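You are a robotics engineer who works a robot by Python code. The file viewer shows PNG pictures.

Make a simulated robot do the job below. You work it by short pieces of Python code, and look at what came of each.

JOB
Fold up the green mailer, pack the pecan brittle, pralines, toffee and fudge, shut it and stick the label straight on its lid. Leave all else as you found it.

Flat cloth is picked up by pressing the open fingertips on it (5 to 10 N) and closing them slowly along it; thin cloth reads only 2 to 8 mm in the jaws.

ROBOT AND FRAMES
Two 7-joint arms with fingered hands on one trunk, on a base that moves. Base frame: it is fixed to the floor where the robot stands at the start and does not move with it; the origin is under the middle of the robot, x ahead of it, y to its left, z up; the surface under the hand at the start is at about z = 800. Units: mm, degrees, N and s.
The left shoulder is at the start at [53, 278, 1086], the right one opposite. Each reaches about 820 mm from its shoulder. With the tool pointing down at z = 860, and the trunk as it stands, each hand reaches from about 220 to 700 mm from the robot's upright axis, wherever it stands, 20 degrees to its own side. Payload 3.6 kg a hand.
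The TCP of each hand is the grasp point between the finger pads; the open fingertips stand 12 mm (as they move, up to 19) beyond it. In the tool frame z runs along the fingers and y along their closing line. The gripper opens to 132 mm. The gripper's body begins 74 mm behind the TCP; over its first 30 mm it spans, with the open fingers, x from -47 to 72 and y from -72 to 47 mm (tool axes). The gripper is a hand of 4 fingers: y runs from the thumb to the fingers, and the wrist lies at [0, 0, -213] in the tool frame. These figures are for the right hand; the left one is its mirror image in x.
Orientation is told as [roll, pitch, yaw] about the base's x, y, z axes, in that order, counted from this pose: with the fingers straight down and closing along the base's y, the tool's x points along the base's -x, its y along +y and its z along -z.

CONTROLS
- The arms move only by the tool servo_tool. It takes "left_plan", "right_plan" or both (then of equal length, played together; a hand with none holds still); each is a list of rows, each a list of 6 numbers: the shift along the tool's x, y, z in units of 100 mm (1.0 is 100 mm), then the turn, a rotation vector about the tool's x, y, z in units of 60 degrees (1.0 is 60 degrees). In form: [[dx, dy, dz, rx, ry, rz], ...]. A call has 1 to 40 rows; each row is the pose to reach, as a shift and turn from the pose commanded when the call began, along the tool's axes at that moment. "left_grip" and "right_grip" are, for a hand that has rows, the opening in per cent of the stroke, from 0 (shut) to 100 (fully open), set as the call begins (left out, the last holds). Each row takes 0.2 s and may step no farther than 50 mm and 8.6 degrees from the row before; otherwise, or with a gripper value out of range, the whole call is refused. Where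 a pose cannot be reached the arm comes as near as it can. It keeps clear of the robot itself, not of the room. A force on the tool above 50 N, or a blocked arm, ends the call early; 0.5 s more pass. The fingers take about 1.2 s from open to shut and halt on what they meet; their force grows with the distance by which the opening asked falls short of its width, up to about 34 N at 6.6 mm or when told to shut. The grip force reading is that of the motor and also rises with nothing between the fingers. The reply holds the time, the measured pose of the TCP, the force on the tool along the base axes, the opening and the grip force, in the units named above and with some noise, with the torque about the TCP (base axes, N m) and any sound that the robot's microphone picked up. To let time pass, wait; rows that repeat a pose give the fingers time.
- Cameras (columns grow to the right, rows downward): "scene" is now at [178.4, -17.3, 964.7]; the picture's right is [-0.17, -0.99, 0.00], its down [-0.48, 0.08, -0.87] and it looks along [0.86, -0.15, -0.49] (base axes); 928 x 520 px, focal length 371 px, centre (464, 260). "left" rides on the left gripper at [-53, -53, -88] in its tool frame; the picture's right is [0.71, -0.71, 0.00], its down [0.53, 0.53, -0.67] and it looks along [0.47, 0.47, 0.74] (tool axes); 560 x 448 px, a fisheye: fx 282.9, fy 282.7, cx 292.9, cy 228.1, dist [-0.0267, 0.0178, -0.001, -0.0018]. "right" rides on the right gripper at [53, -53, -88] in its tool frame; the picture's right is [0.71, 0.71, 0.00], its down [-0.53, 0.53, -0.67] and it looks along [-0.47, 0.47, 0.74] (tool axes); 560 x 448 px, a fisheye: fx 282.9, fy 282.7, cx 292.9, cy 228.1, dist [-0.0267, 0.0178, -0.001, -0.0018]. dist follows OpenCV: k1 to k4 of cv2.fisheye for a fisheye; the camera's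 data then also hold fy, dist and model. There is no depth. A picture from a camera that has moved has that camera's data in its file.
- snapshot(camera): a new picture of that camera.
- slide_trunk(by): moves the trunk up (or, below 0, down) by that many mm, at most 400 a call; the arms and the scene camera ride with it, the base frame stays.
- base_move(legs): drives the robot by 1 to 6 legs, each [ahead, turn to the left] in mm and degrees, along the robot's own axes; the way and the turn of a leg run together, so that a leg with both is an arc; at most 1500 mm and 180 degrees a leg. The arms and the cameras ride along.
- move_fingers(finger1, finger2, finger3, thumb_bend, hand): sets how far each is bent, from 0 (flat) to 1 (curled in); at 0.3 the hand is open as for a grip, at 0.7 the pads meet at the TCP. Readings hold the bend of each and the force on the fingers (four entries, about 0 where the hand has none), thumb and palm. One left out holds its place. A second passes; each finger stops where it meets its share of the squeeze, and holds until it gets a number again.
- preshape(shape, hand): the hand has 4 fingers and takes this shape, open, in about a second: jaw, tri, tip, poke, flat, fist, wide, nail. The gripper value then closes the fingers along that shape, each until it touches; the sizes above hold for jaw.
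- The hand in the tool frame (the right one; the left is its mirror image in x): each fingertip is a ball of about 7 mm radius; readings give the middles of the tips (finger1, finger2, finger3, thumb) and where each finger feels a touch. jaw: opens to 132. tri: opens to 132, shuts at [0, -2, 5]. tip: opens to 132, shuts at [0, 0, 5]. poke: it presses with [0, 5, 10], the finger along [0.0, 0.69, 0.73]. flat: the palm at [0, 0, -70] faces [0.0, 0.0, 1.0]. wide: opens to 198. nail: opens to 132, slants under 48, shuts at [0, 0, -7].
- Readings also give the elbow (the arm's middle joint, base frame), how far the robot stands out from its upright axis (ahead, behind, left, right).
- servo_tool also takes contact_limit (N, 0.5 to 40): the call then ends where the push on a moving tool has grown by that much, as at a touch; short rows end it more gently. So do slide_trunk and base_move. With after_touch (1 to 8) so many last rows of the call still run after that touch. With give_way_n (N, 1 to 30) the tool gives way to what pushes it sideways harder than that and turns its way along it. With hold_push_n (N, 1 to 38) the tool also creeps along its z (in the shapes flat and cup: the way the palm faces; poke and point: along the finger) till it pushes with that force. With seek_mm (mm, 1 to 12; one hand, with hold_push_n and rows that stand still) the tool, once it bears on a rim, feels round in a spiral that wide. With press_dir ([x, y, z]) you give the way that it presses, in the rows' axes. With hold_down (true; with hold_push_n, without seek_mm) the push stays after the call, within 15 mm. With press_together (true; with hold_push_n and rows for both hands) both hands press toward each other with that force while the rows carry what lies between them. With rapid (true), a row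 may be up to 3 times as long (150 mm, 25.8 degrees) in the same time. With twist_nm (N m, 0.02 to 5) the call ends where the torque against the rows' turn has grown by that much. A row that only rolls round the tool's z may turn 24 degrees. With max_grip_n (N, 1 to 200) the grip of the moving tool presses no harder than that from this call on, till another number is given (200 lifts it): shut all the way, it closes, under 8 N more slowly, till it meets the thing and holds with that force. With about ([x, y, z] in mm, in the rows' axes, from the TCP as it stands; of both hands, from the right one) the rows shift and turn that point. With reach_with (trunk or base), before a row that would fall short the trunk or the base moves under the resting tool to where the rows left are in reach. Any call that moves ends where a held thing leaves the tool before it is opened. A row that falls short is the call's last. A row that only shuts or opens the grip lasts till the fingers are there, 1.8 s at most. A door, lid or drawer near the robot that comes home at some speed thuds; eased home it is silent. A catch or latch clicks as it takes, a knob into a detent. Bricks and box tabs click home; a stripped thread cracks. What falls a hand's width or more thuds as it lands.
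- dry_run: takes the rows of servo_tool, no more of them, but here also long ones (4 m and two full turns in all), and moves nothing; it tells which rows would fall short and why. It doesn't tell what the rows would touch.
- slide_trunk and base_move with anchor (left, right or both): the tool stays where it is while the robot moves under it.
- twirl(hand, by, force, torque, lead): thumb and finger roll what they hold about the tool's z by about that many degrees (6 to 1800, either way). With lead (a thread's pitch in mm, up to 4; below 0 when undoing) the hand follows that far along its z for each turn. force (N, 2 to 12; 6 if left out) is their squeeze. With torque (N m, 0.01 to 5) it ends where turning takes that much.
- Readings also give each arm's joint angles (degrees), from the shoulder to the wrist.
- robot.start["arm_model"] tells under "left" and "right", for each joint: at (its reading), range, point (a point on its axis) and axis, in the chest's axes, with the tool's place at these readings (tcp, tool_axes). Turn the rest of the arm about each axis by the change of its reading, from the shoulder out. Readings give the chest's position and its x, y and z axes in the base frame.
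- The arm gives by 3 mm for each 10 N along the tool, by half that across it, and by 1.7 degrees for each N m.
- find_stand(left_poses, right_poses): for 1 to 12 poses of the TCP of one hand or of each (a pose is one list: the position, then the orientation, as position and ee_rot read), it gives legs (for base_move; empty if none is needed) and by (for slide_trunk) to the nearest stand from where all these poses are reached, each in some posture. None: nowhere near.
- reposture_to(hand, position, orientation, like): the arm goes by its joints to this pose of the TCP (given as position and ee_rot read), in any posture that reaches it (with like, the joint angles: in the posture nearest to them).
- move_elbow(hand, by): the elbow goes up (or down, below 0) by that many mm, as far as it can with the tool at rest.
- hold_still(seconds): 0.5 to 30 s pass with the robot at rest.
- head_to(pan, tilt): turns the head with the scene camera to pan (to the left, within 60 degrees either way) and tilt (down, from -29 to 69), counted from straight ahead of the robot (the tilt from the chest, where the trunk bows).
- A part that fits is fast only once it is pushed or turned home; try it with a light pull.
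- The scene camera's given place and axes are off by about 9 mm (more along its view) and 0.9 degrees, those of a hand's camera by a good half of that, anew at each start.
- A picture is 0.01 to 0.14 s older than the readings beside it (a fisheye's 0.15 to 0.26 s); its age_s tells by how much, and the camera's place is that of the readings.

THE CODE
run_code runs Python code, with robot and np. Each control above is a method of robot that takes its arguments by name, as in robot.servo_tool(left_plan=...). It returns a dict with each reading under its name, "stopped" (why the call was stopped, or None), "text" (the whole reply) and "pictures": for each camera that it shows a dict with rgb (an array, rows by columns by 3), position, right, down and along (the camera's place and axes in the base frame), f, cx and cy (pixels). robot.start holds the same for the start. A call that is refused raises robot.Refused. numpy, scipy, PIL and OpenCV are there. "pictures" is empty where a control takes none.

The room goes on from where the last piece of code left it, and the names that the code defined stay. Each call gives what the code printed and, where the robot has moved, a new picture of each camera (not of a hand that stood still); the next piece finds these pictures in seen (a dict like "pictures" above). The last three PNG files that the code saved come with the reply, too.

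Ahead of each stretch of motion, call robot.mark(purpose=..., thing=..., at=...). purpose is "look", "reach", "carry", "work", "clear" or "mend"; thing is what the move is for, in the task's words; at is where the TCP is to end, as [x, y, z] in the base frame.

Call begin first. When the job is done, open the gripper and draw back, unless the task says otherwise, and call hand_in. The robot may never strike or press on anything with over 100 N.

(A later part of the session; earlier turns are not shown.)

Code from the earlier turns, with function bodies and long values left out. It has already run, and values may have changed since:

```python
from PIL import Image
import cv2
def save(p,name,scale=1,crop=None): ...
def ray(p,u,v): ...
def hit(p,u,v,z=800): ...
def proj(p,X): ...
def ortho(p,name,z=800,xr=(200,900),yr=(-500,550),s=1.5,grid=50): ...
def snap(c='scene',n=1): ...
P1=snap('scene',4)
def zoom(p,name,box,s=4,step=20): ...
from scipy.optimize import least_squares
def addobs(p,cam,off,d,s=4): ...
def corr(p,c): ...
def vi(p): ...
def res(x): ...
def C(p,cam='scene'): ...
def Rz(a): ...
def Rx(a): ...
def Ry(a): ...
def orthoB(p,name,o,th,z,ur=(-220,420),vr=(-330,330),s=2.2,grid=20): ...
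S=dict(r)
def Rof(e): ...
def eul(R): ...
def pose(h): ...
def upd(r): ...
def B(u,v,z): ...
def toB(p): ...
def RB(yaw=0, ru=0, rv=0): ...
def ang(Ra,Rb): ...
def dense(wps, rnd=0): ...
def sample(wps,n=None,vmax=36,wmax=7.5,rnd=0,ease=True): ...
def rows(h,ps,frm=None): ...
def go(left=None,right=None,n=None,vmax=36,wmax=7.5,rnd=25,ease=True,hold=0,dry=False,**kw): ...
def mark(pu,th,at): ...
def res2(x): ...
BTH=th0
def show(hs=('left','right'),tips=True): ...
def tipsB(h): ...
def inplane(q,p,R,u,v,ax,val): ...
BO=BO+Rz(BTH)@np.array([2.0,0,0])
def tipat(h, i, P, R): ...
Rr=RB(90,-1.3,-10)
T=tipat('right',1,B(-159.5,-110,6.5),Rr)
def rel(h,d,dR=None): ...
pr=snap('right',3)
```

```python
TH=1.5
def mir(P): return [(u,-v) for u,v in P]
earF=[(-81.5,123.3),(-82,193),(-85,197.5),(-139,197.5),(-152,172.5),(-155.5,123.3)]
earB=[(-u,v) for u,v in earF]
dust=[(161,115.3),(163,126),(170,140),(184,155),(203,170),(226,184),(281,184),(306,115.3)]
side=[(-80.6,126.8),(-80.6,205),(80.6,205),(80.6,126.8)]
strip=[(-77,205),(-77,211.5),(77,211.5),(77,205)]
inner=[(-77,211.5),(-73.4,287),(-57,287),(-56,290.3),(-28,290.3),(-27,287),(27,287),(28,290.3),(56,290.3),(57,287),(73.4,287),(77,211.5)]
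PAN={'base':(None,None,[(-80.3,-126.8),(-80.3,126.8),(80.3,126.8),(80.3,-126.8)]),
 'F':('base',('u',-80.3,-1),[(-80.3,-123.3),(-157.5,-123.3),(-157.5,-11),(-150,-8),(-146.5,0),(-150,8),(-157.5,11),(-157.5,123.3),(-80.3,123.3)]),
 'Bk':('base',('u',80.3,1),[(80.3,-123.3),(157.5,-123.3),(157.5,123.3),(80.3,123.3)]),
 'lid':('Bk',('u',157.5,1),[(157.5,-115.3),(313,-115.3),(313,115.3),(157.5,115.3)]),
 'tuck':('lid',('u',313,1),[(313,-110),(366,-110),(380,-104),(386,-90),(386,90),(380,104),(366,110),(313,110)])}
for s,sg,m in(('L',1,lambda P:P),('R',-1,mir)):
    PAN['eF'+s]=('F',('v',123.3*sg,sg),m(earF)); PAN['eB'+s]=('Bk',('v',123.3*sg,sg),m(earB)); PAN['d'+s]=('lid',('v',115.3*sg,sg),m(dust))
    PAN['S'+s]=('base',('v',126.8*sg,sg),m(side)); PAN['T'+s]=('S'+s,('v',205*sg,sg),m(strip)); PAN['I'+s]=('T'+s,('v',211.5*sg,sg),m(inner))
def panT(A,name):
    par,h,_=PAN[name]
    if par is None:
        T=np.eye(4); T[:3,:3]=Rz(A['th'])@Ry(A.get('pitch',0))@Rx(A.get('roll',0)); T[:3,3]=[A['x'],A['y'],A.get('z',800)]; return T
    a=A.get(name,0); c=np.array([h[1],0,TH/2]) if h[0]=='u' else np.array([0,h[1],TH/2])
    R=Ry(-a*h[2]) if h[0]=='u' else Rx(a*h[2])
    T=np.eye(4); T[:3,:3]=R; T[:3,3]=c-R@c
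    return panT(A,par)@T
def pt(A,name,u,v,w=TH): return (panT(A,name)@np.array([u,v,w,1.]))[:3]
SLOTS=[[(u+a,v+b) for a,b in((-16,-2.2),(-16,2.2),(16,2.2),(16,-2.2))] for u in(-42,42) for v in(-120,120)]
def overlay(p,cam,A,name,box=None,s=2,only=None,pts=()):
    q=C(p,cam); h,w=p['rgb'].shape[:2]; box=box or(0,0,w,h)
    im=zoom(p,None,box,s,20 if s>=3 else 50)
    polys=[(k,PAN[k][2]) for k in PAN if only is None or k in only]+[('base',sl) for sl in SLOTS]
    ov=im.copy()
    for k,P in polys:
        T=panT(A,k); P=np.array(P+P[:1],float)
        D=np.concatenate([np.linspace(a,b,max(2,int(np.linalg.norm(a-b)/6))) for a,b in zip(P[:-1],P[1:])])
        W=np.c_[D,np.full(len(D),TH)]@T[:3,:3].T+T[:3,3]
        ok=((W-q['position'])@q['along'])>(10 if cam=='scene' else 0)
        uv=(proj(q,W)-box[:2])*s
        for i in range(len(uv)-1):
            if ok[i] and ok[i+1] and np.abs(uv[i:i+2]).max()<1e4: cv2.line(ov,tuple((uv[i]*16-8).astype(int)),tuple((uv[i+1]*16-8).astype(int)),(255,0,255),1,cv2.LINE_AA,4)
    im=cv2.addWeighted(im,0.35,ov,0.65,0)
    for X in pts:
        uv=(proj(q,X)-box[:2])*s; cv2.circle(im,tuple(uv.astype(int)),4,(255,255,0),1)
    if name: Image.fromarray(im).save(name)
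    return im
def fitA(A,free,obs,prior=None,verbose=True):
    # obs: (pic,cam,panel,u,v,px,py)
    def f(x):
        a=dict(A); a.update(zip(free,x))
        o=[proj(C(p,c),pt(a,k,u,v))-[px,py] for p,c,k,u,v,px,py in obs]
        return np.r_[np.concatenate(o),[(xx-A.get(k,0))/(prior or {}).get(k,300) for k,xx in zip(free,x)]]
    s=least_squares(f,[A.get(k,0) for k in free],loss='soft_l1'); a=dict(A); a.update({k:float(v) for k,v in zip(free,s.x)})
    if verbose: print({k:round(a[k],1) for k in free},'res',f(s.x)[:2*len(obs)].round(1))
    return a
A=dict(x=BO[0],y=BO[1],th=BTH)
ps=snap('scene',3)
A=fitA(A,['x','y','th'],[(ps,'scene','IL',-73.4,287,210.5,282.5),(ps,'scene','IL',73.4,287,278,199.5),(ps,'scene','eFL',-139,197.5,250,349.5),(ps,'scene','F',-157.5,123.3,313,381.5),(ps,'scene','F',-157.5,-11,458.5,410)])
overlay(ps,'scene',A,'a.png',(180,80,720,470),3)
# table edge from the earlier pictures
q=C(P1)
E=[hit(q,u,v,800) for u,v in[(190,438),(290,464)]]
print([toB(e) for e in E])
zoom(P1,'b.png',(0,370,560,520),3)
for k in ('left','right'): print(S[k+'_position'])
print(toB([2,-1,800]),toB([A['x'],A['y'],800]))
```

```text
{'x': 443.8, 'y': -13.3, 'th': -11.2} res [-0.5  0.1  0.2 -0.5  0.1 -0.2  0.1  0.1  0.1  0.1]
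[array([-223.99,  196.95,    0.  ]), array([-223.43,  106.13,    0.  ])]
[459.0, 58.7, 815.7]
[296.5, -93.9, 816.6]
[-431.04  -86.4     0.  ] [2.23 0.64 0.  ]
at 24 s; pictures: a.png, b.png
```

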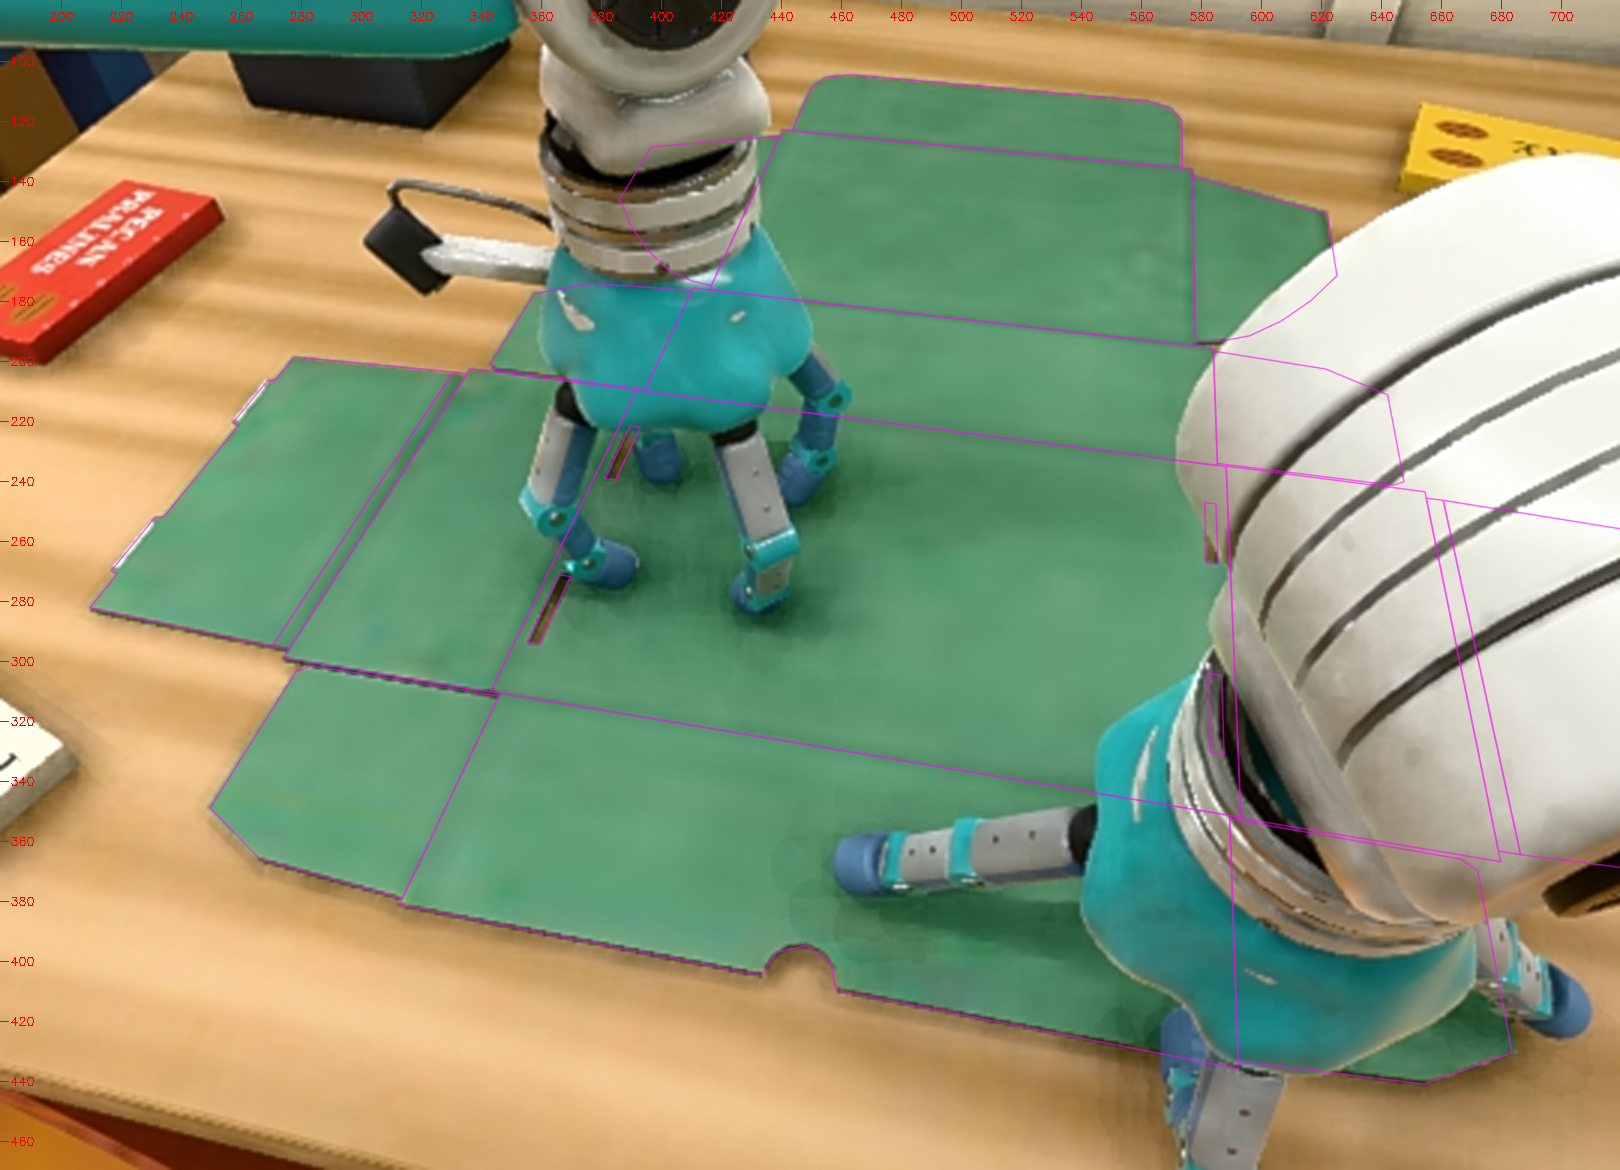

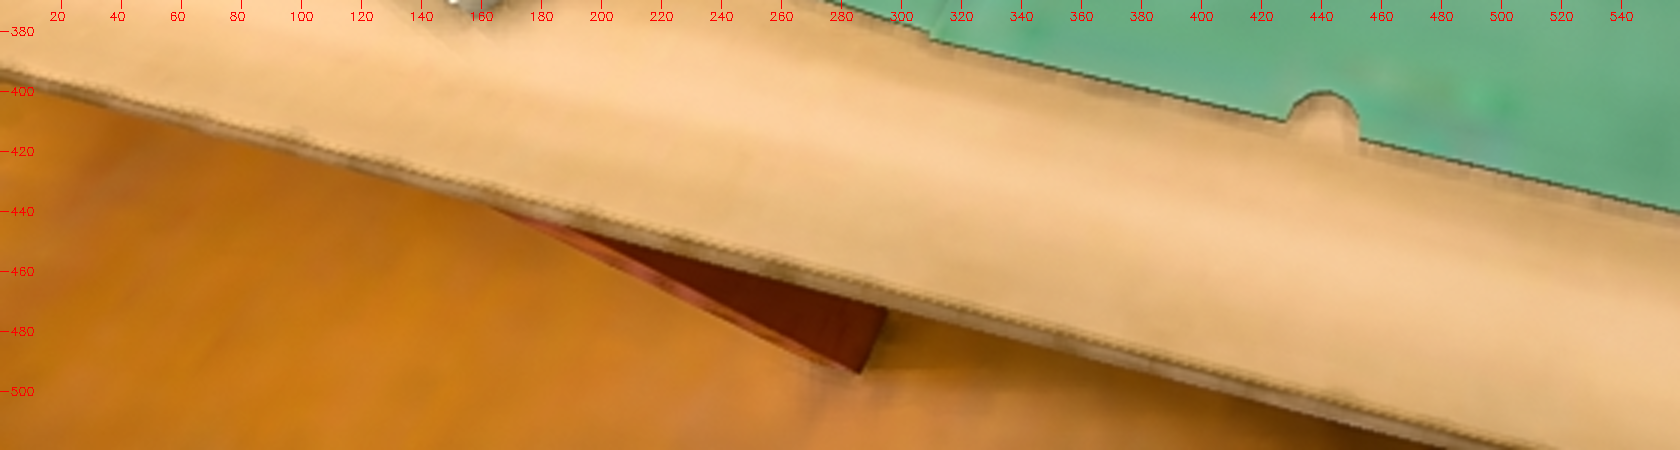

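```python
E=[hit(q,u,v,800) for u,v in[(20,394.5),(190,438),(290,464),(490,515)]]
qr=C(pr,'right'); print([toB(e).round(1) for e in E])
E=np.array(E); k=np.polyfit(E[:,1],E[:,0],1); TTH=-np.degrees(np.arctan(k[0])); print('table heading',TTH,k)
mark('carry','green mailer',pose('left')[0])
upd(robot.base_move(legs=[[-168,-12.3]],anchor='left')); show(); print(S['robot x, y, heading'],S['stands out'])
upd(robot.preshape(shape='poke',hand='right')); print(S['right_fingertips'],S['right_bend'])
```

```text
[array([-225.6,  370.5,    0. ]), array([-224.,  197.,    0.]), array([-223.4,  106.1,    0. ]), array([-221.8,  -54.3,    0. ])]
table heading -12.463652138820935 [  0.22 216.69]
t 27.8 stopped None
left B [ 4.  70.6 16.4] eulB [  0.4   0.6 134.7] F_B [ 1.6 -4.6 10.4] T [-0.33  0.12  0.09] open 61.0 gf 0.1 ff [0.7, 6.8, 3.4, 0.0, 0.0, 0.1]
   tipsB [[-21.6, 96.8, 11.4], [-22.7, 43.2, 11.0], [32.4, 41.2, 10.6], [29.9, 95.7, 10.4]] j [63.5, 8.2, -68.0, 30.4, -110.4, 69.0, 73.0]
right B [-231.5 -169.1   16.7] eulB [-10.1   1.4  82. ] F_B [-0.1  0.2 -0.2] T [ 0.01 -0.01  0.04] open 41.8 gf 0.2 ff [0.0, 0.1, 0.0, 0.1, 0.1, 0.0]
   tipsB [[-245.1, -258.2, 22.6], [-259.6, -164.6, 18.9], [-219.5, -74.2, 22.1], [-204.6, -172.6, 28.6]] j [57.8, 27.5, -97.1, 110.7, 43.1, -79.1, -61.8]
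   | left_touch: [[-37.6, -2.0, 13.5], [-2.4, 38.4, 11.9], [41.1, -1.1, 12.6], -] | cut short: leg 1
[-103.0, 11.8, -8.1] [610.0, 260.0, 345.0, 421.0]
[[18.8, 0.2, -26.7], [-0.1, 17.6, -24.2], [-16.5, -0.7, -26.4], [-0.1, 5.0, 4.0]] [0.77, 0.76, 0.77, 0.91]
at 29 s; pictures: scene, right
```

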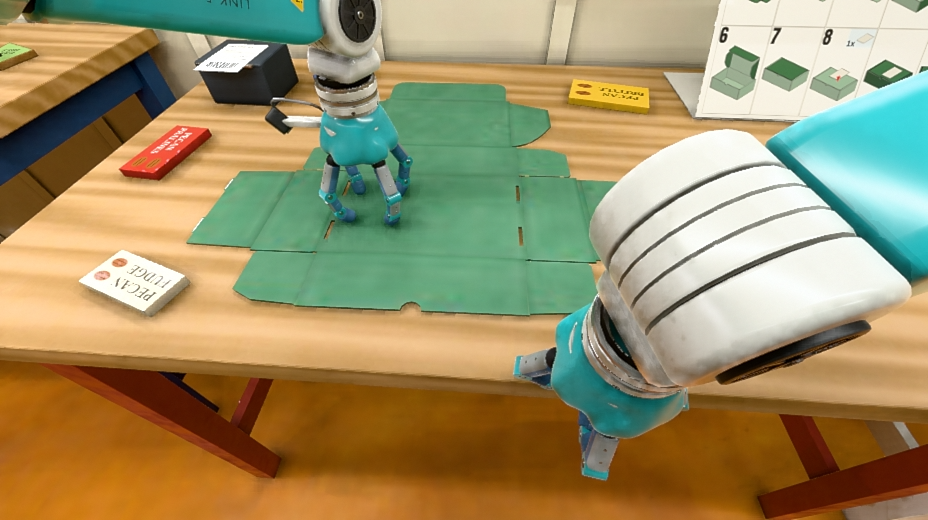

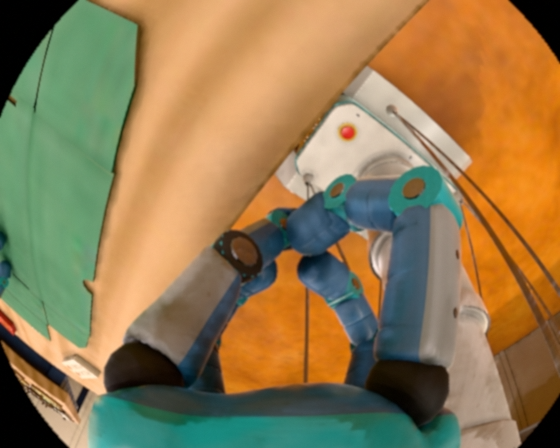

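```python
from scipy.ndimage import map_coordinates
def greenness(p):
    a=np.asarray(p['rgb']).astype(float)+3
    s=a.sum(2)
    g=(a[...,1]-a[...,0])/s
    teal=(a[...,2]-0.87*a[...,1])/s   # >0 for the robot's teal and blue
    return g,teal,s
def edgefit(A,free,pics,only=None,R=6,it=4,prior=None,verbose=True,step=6):
    G=[greenness(p) for p,c in pics]; Q=[C(p,c) for p,c in pics]; A0=dict(A)
    SP=[]
    for k in PAN:
        if only and k not in only: continue
        P=np.array(PAN[k][2]+PAN[k][2][:1],float); ctr=P[:-1].mean(0)
        for a,b in zip(P[:-1],P[1:]):
            L=np.linalg.norm(b-a)
            if L<8: continue
            t=(b-a)/L; nn=np.array([t[1],-t[0]]); nn*=np.sign(nn@((a+b)/2-ctr))
            for s_ in np.arange(3,L-2,step): SP.append((k,a+t*s_,t,nn))
    ks=sorted({s[0] for s in SP}); ki=np.array([ks.index(s[0]) for s in SP]); U=np.array([s[1] for s in SP]); Tn=np.array([s[2] for s in SP]); N=np.array([s[3] for s in SP])
    def W(a,U):
        T=np.array([panT(a,k) for k in ks])[ki]
        return np.einsum('nij,nj->ni',T[:,:3,:3],np.c_[U,np.full(len(U),TH/2)])+T[:,:3,3]
    for i in range(it):
        M=[]; rr=max(2.5,R*(0.65**i))
        for (g,teal,s),q in zip(G,Q):
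            X=W(A,U); uv=proj(q,X); tv=proj(q,W(A,U+Tn))-uv; nv=proj(q,W(A,U+N))-uv
            n=np.c_[tv[:,1],-tv[:,0]]; n/=np.linalg.norm(n,axis=1)[:,None]+1e-9; n*=np.sign((n*nv).sum(1))[:,None]
            ts=np.arange(-rr-2,rr+2.01,0.5); xy=uv[:,None]+n[:,None]*ts[None,:,None]-0.5
            ins=(xy[...,0].min(1)>1)&(xy[...,1].min(1)>1)&(xy[...,0].max(1)<g.shape[1]-2)&(xy[...,1].max(1)<g.shape[0]-2)&(((X-q['position'])@q['along'])>20)
            gg=map_coordinates(g,[xy[...,1],xy[...,0]],order=1); tt=map_coordinates(teal,[xy[...,1],xy[...,0]],order=1)
            idx=[];tg=[]
            for j in np.where(ins)[0]:
                a,b=gg[j,:2].mean(),gg[j,-2:].mean()
                if a>0.08 and b<0.01 and tt[j,:2].max()<0 and tt[j,-2:].max()<0.03:
                    m=(a+b)/2; c=np.where((gg[j,:-1]>m)&(gg[j,1:]<=m))[0]
                    if len(c)==1:
                        c=c[0]; idx.append(j); tg.append(uv[j]+n[j]*(ts[c]+0.5*(gg[j,c]-m)/(gg[j,c]-gg[j,c+1])))
            M.append((q,np.array(idx,int),np.array(tg).reshape(-1,2),n[idx]))
        def f(x):
            a=dict(A); a.update(zip(free,x)); X=W(a,U)
            return np.r_[np.concatenate([((proj(q,X[idx])-tg)*n).sum(1) for q,idx,tg,n in M]),[(xx-A0.get(k,0))/(prior or {}).get(k,10) for k,xx in zip(free,x)]]
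        s=least_squares(f,[A.get(k,0) for k in free],loss='cauchy',f_scale=0.7 if i==it-1 else 1.5); A=dict(A); A.update({k:float(v) for k,v in zip(free,s.x)})
    if verbose:
        al=np.concatenate([m[1] for m in M]); print({k:round(A[k],1) for k in free},'n',{k:int((ki[al]==i).sum()) for i,k in enumerate(ks)},'med',np.median(np.abs(f(s.x))).round(2))
    return A
ps=snap('scene',3); pl=snap('left',3); pr=snap('right',3)
for pics in ([(ps,'scene')],[(pl,'left')],[(pr,'right')]): a=edgefit(A,['x','y','th'],pics,R=9)
A=edgefit(A,['x','y','th'],[(ps,'scene'),(pl,'left'),(pr,'right')],R=9)
overlay(ps,'scene',A,'a.png',(160,60,660,380),3)
p,R=pose('right'); qq=C(pr,'right')
for nm,uv,xx in [('pip',(242,253),11),('dip',(281,219),8),('f2dip',(356,283),8)]: print(nm,inplane(qq,p,R,*uv,0,xx))
for nm,uv,yy in [('f1pip',(417,188),-9),('f1dip',(337,192),-8)]: print(nm,inplane(qq,p,R,*uv,1,yy))
zoom(pr,'b.png',(120,140,470,400),4)
```

```text
{'x': 444.7, 'y': -12.8, 'th': -11.2} n {'Bk': 0, 'F': 38, 'IL': 44, 'IR': 7, 'SL': 12, 'SR': 18, 'TL': 0, 'TR': 9, 'base': 0, 'dL': 1, 'dR': 32, 'eBL': 11, 'eBR': 19, 'eFL': 21, 'eFR': 13, 'lid': 5, 'tuck': 54} med 0.33
{'x': 443.0, 'y': -17.4, 'th': -10.8} n {'Bk': 0, 'F': 22, 'IL': 0, 'IR': 0, 'SL': 13, 'SR': 2, 'TL': 0, 'TR': 0, 'base': 3, 'dL': 0, 'dR': 35, 'eBL': 0, 'eBR': 0, 'eFL': 4, 'eFR': 0, 'lid': 9, 'tuck': 8} med 0.4
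{'x': 446.4, 'y': -12.1, 'th': -11.0} n {'Bk': 0, 'F': 38, 'IL': 21, 'IR': 0, 'SL': 0, 'SR': 0, 'TL': 0, 'TR': 0, 'base': 0, 'dL': 0, 'dR': 0, 'eBL': 0, 'eBR': 0, 'eFL': 21, 'eFR': 17, 'lid': 0, 'tuck': 0} med 0.19
{'x': 445.1, 'y': -12.5, 'th': -11.3} n {'Bk': 2, 'F': 98, 'IL': 65, 'IR': 7, 'SL': 19, 'SR': 20, 'TL': 0, 'TR': 9, 'base': 2, 'dL': 1, 'dR': 66, 'eBL': 10, 'eBR': 19, 'eFL': 44, 'eFR': 27, 'lid': 14, 'tuck': 62} med 0.56
pip [ 11.   -23.4  -37.91]
dip [ 8.   -8.15 -9.64]
f2dip [  8.    36.22 -14.69]
f1pip [ 53.33  -9.   -36.86]
f1dip [ 32.2   -8.   -17.01]
at 29 s; pictures: a.png, b.png
```

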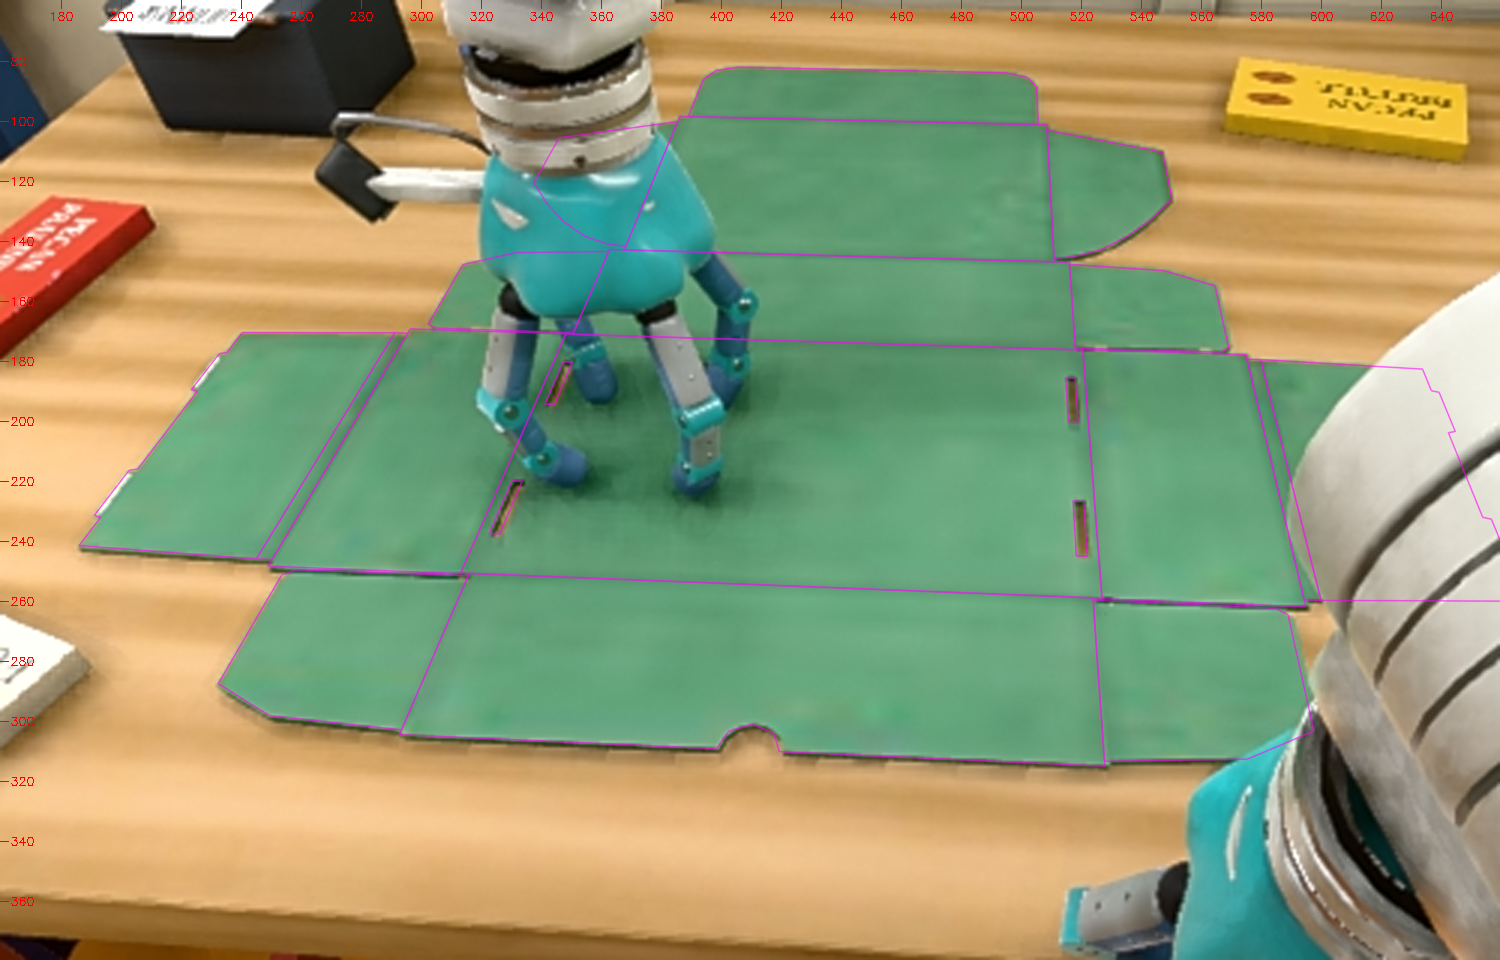

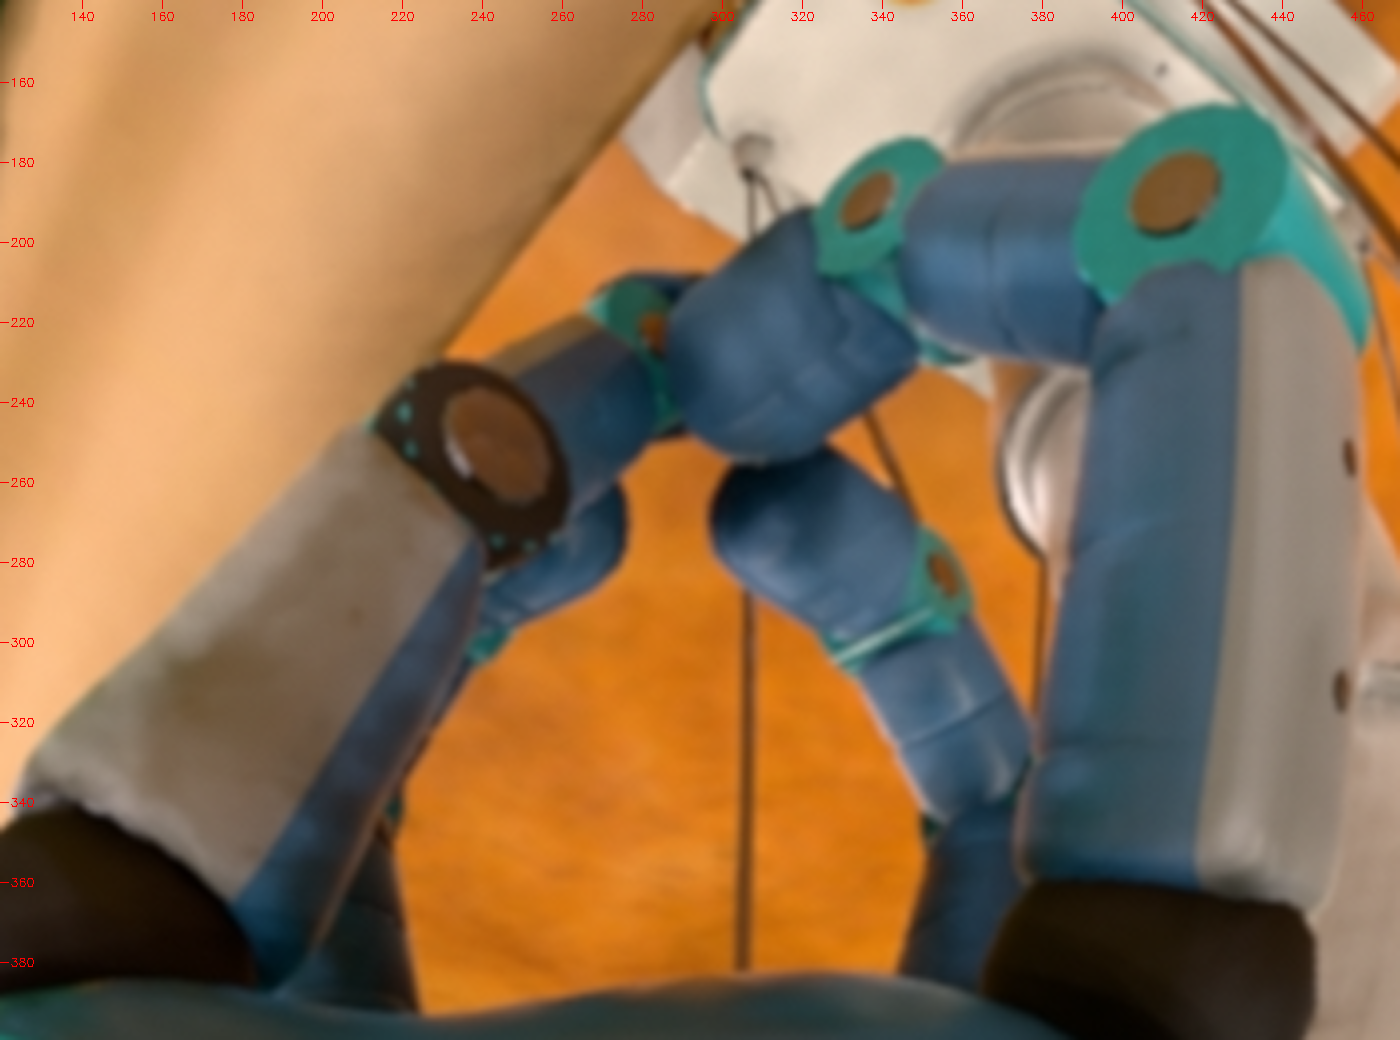

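```python
def setB(A):
    global BO,BTH
    BO=np.array([A['x'],A['y'],800.]); BTH=A['th']
BO0,BTH0=BO.copy(),BTH
A1=dict(A); t=B(-125,-90,0); A1.update(x=t[0],y=t[1],th=-12.4)
Am=dict(A); t=B(-30,-62,0); Am.update(x=t[0],y=t[1],th=-12.0)
def carry(h,Aa,Ab):
    p,R=pose(h); T=panT(Ab,'base')@np.linalg.inv(panT(Aa,'base')); return (T[:3,:3]@p+T[:3,3],T[:3,:3]@R)
Lw=[carry('left',A,Am),carry('left',A,A1)]
TP=np.array([0,5.,4.])
def poke(P,R): return (np.array(P,float)-R@TP,R)
Rw0=(B(-255,-185,75),RB(20,0,-8))
setB(A1)
Rw=[Rw0,poke(B(-178,-75,25),RB(-90,0,-28))]
print(go(left=Lw,right=Rw,dry=True))
def arcF(phi,r,off,u0):  # ball's middle under a panel that points to -u at phi=0, hinge at u0
    a=np.radians(phi); return np.array([u0-r*np.cos(a)-off*np.sin(a), r*np.sin(a)-off*np.cos(a)])
test=[poke(B(arcF(f,234,8,80.3)[0],-75,arcF(f,234,8,80.3)[1]),RB(-90,0,min(0,-28+f))) for f in range(0,56,5)]
print(go(right=Rw+test,dry=True))
print(go(left=[(B(120,85,15),RB(135))],dry=True))
```

```text
every row is in reach
left fingertips at the last pose, as now bent (base frame): [[297.0, 29.0, 804.0], [284.0, -21.0, 804.0], [333.0, -32.0, 804.0], [346.0, 17.0, 804.0]]
right fingertips at the last pose, as now bent (base frame): [[95.0, -87.0, 848.0], [107.0, -108.0, 854.0], [87.0, -121.0, 848.0], [109.0, -108.0, 823.0]]
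every row is in reach
right fingertips at the last pose, as now bent (base frame): [[223.0, -115.0, 1016.0], [236.0, -136.0, 1014.0], [215.0, -149.0, 1016.0], [224.0, -133.0, 986.0]]
left hand would fall short: row 5, 6 (row 5: the arm is stretched; short by 10.0 mm and 0.0 degrees; the last pose is in reach with the trunk moved by -150.0 mm; with reach_with the robot looks for a place from which the rows are in reach)
left fingertips at the last pose, as now bent (base frame): [[415.0, 17.0, 805.0], [403.0, -33.0, 804.0], [453.0, -43.0, 805.0], [464.0, 6.0, 805.0]]
at 29 s; pictures: scene
```

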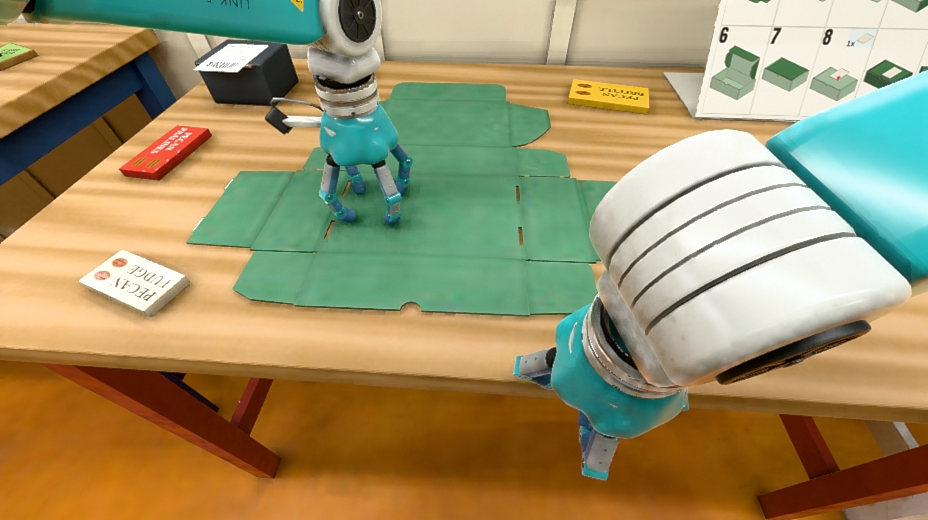

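```python
BO,BTH=BO0.copy(),BTH0
A1=dict(A); t=B(-128,-72,0); A1.update(x=t[0],y=t[1],th=-12.4)
Am=dict(A); t=B(-32,-60,0); Am.update(x=t[0],y=t[1],th=-12.0)
Lw=[carry('left',A,Am),carry('left',A,A1)]
setB(A1)
Rw=[Rw0,poke(B(-178,-85,25),RB(-90,0,-28))]
mark('carry','green mailer',Lw[-1][0])
go(left=Lw,right=Rw,rnd=30); show()
ps=snap('scene',3); pl=snap('left',3); pr=snap('right',3)
for pics in ([(ps,'scene')],[(pl,'left')],[(pr,'right')]): a=edgefit(A1,['x','y','th','F'],pics,R=9)
A=edgefit(A1,['x','y','th','F'],[(ps,'scene'),(pr,'right')],R=9)
overlay(ps,'scene',A,'a.png',(160,60,760,520),2.5)
overlay(pr,'right',A,'b.png',None,2.5)
```

```text
t 35.0 stopped None
left B [ 2.1 70.9 16. ] eulB [  0.   -0.1 133.7] F_B [ 4.3  1.6 11.5] T [-0.04  0.15  0.01] open 59.5 gf 0.0 ff [4.7, 4.6, 2.6, 0.1, 0.0, 0.1]
   tipsB [[-23.4, 96.3, 11.3], [-24.6, 45.7, 11.2], [27.8, 43.8, 11.3], [28.3, 95.7, 10.2]] j [55.3, 18.2, -75.8, 76.7, -121.1, 77.1, 108.8]
right B [-186.3  -84.9   26.6] eulB [ 27.9  -0.1 -90. ] F_B [ 0.3  0.2 -0.3] T [ 0.01  0.02 -0.01] open 0.0 gf 0.1 ff [0.1, 0.0, 0.1, 0.0, 0.1, 0.1]
   tipsB [[-198.8, -65.7, 50.7], [-182.8, -85.0, 58.9], [-198.5, -103.6, 51.0], [-183.6, -85.5, 21.3]] j [1.8, 17.4, -71.6, 121.3, -20.6, -98.5, 73.5]
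   | left_touch: [[-35.6, -0.3, 12.6], [0.6, 37.1, 13.5], [36.9, 0.0, 12.6], -]
{'x': 282.9, 'y': -52.2, 'th': -13.9, 'F': 0.0} n {'Bk': 0, 'F': 0, 'IL': 1, 'IR': 0, 'SL': 1, 'SR': 0, 'TL': 1, 'TR': 0, 'base': 10, 'dL': 0, 'dR': 1, 'eBL': 2, 'eBR': 10, 'eFL': 0, 'eFR': 0, 'lid': 19, 'tuck': 4} med 0.73
{'x': 278.0, 'y': -50.6, 'th': -13.8, 'F': -22.9} n {'Bk': 0, 'F': 0, 'IL': 0, 'IR': 0, 'SL': 0, 'SR': 0, 'TL': 0, 'TR': 5, 'base': 13, 'dL': 0, 'dR': 4, 'eBL': 0, 'eBR': 1, 'eFL': 0, 'eFR': 3, 'lid': 26, 'tuck': 1} med 0.46
{'x': 297.0, 'y': -119.8, 'th': 2.6, 'F': 0.0} n {'Bk': 8, 'F': 0, 'IL': 0, 'IR': 0, 'SL': 0, 'SR': 3, 'TL': 0, 'TR': 0, 'base': 8, 'dL': 24, 'dR': 0, 'eBL': 0, 'eBR': 15, 'eFL': 0, 'eFR': 0, 'lid': 1, 'tuck': 4} med 0.26
{'x': 300.2, 'y': -57.4, 'th': -12.6, 'F': -0.0} n {'Bk': 1, 'F': 2, 'IL': 0, 'IR': 0, 'SL': 1, 'SR': 0, 'TL': 1, 'TR': 1, 'base': 20, 'dL': 15, 'dR': 1, 'eBL': 1, 'eBR': 4, 'eFL': 0, 'eFR': 0, 'lid': 10, 'tuck': 17} med 1.9
at 35 s; pictures: scene, right, left, a.png, b.png
```

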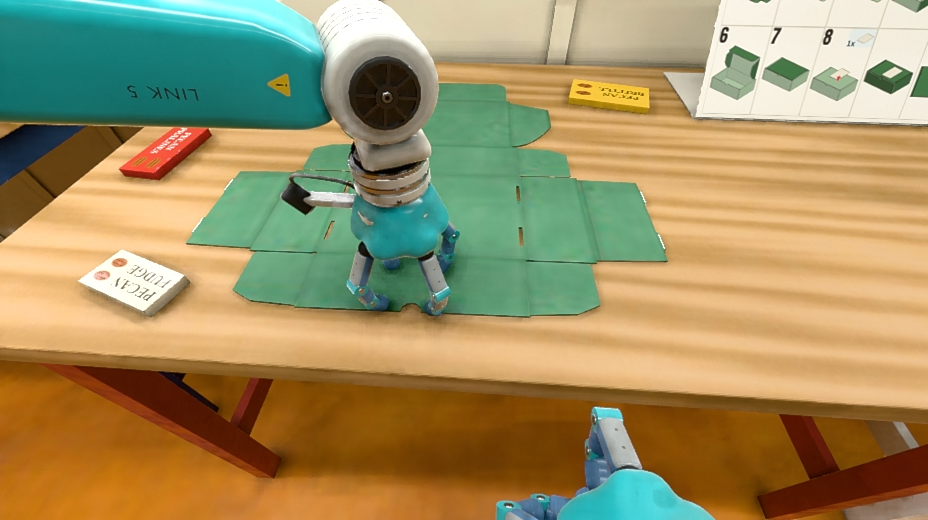

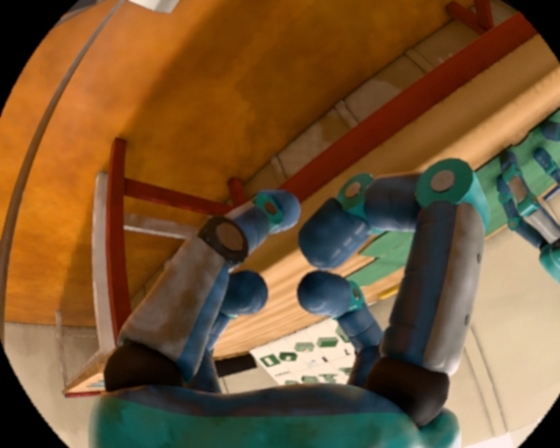

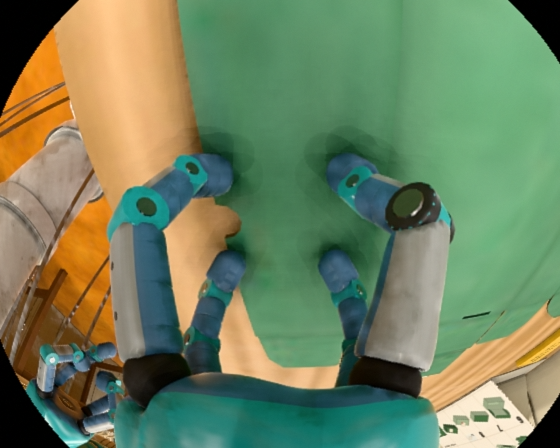

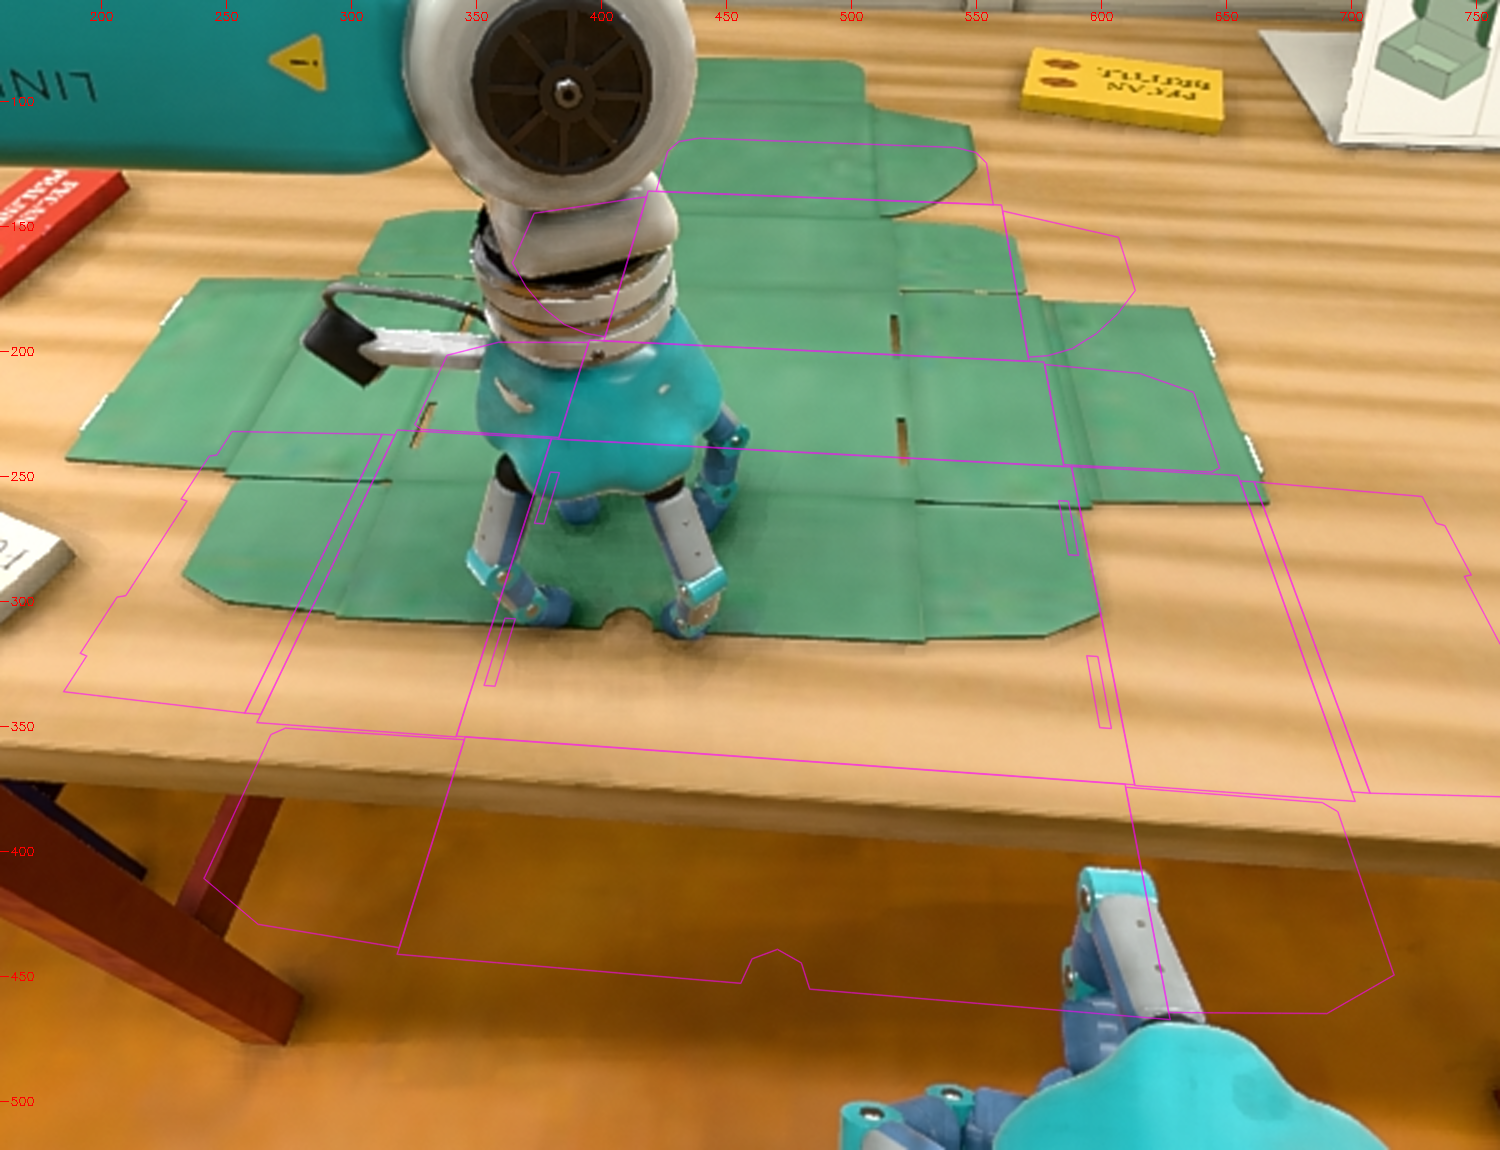

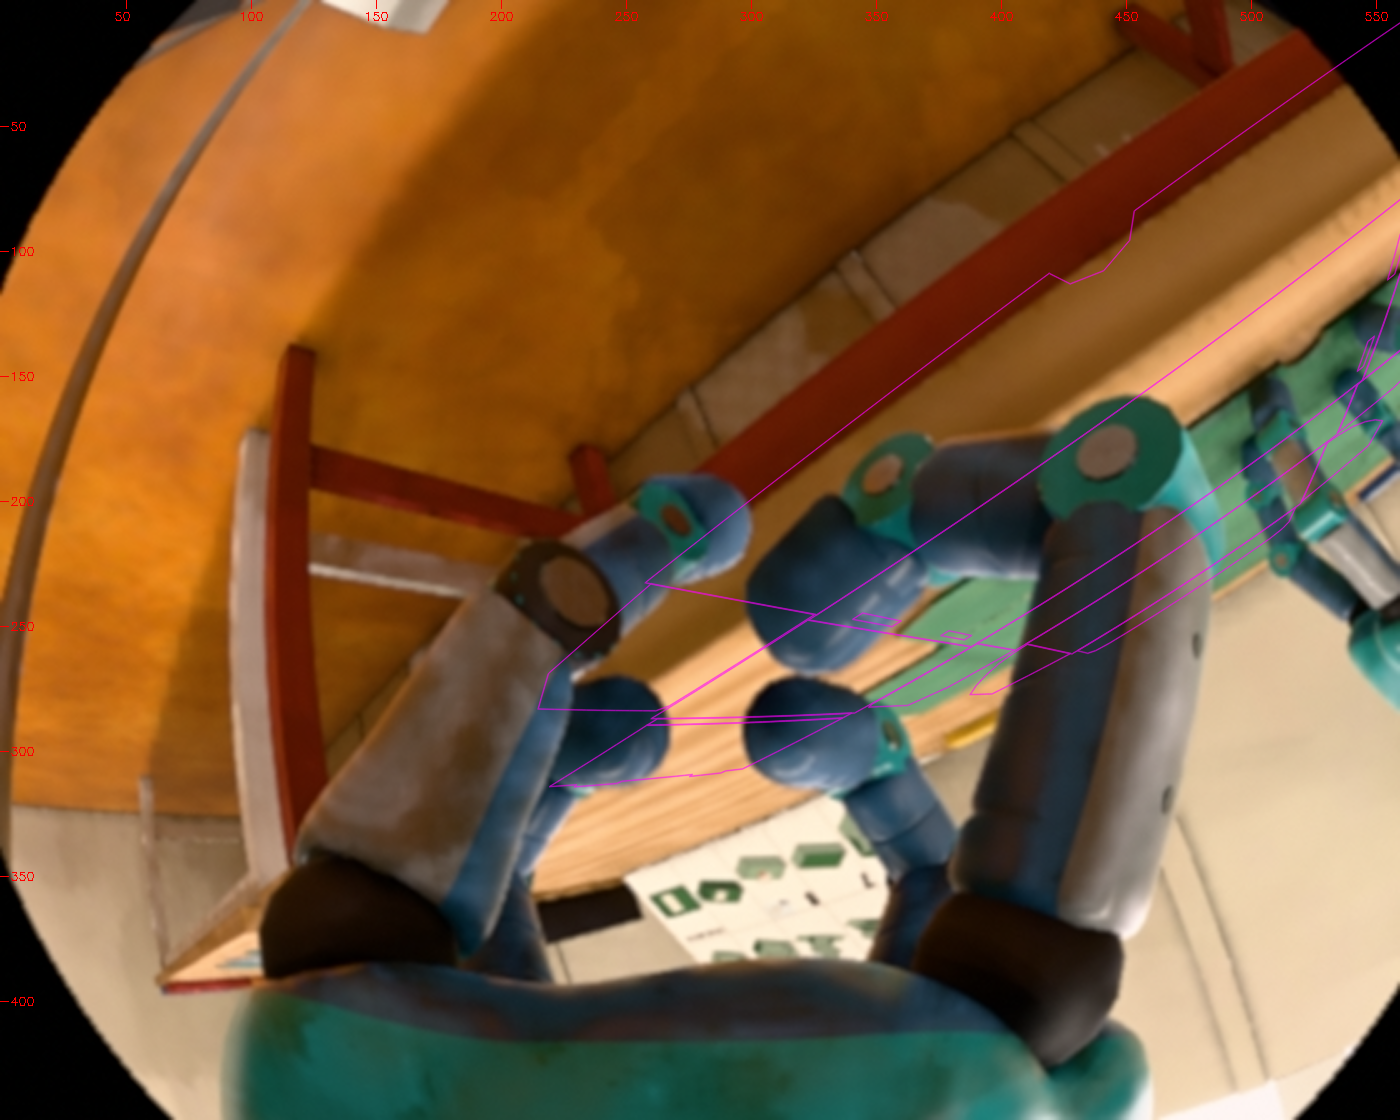

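```python
A=dict(x=445.1,y=-12.5,th=-11.3)
A=edgefit(A,['x','y','th'],[(ps,'scene')],R=6); setB(A); show()
a=edgefit(A,['x','y','th'],[(pl,'left')],R=9)
p,R=pose('left'); qq=C(pl,'left')
print(S['left_fingertips'])
for nm,uv,xx in [('th pip',(408,205),-11),('th dip',(352,181),-8),('th tip',(347,172),0),('f2 dip',(360,293),-8),('f2tip',(335,267),0)]: print(nm,inplane(qq,p,R,*uv,0,xx))
for nm,uv,yy in [('f1pip',(146,207),-9),('f1dip',(191,167),-8),('f1tip',(213,173),0)]: print(nm,inplane(qq,p,R,*uv,1,yy))
zoom(pl,'a.png',(100,130,470,340),4)
zoom(ps,'b.png',(330,220,480,330),9)
pr=snap('right',4); zoom(pr,'c.png',(200,160,400,320),7)
```

```text
{'x': 443.6, 'y': -13.3, 'th': -11.1} n {'Bk': 0, 'F': 31, 'IL': 45, 'IR': 44, 'SL': 10, 'SR': 8, 'TL': 4, 'TR': 0, 'base': 3, 'dL': 0, 'dR': 32, 'eBL': 20, 'eBR': 19, 'eFL': 21, 'eFR': 21, 'lid': 4, 'tuck': 31} med 0.42
t 35.0 stopped None
left B [-128.7    2.5   16. ] eulB [  0.   -0.1 132.4] F_B [ 4.3  1.5 11.5] T [-0.04  0.16  0.01] open 59.5 gf 0.0 ff [4.7, 4.6, 2.6, 0.1, 0.0, 0.1]
   tipsB [[-153.5, 28.4, 11.3], [-155.9, -22.1, 11.2], [-103.5, -25.2, 11.3], [-101.9, 26.7, 10.2]] j [55.3, 18.2, -75.8, 76.7, -121.1, 77.1, 108.8]
right B [-320.5 -148.9   26.6] eulB [ 27.9  -0.1 -91.3] F_B [ 0.3  0.2 -0.3] T [ 0.01  0.02 -0.01] open 0.0 gf 0.1 ff [0.1, 0.0, 0.1, 0.0, 0.1, 0.1]
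   tipsB [[-332.6, -129.5, 50.7], [-317.0, -149.1, 58.9], [-333.2, -167.4, 51.0], [-317.9, -149.5, 21.3]] j [1.8, 17.4, -71.6, 121.3, -20.6, -98.5, 73.5]
   | left_touch: [[-35.6, -0.3, 12.6], [0.6, 37.1, 13.5], [36.9, 0.0, 12.6], -]
{'x': 443.5, 'y': -13.3, 'th': -11.0} n {'Bk': 2, 'F': 27, 'IL': 0, 'IR': 19, 'SL': 0, 'SR': 6, 'TL': 0, 'TR': 1, 'base': 0, 'dL': 0, 'dR': 12, 'eBL': 0, 'eBR': 19, 'eFL': 0, 'eFR': 21, 'lid': 0, 'tuck': 0} med 0.17
[[-35.9, 0.9, 4.8], [-0.2, 36.7, 4.8], [37.4, 0.1, 4.6], [0.2, -36.1, 5.8]]
th pip [-11.   -58.05 -40.23]
th dip [ -8.   -44.94 -12.37]
th tip [  0.   -40.71   8.37]
f2 dip [ -8.   -39.23 -52.95]
f2tip [  0.   -28.06 -33.43]
f1pip [-54.05  -9.   -35.07]
f1dip [-48.26  -8.    -5.96]
f1tip [-37.65   0.    11.87]
at 35 s; pictures: a.png, b.png, c.png
```

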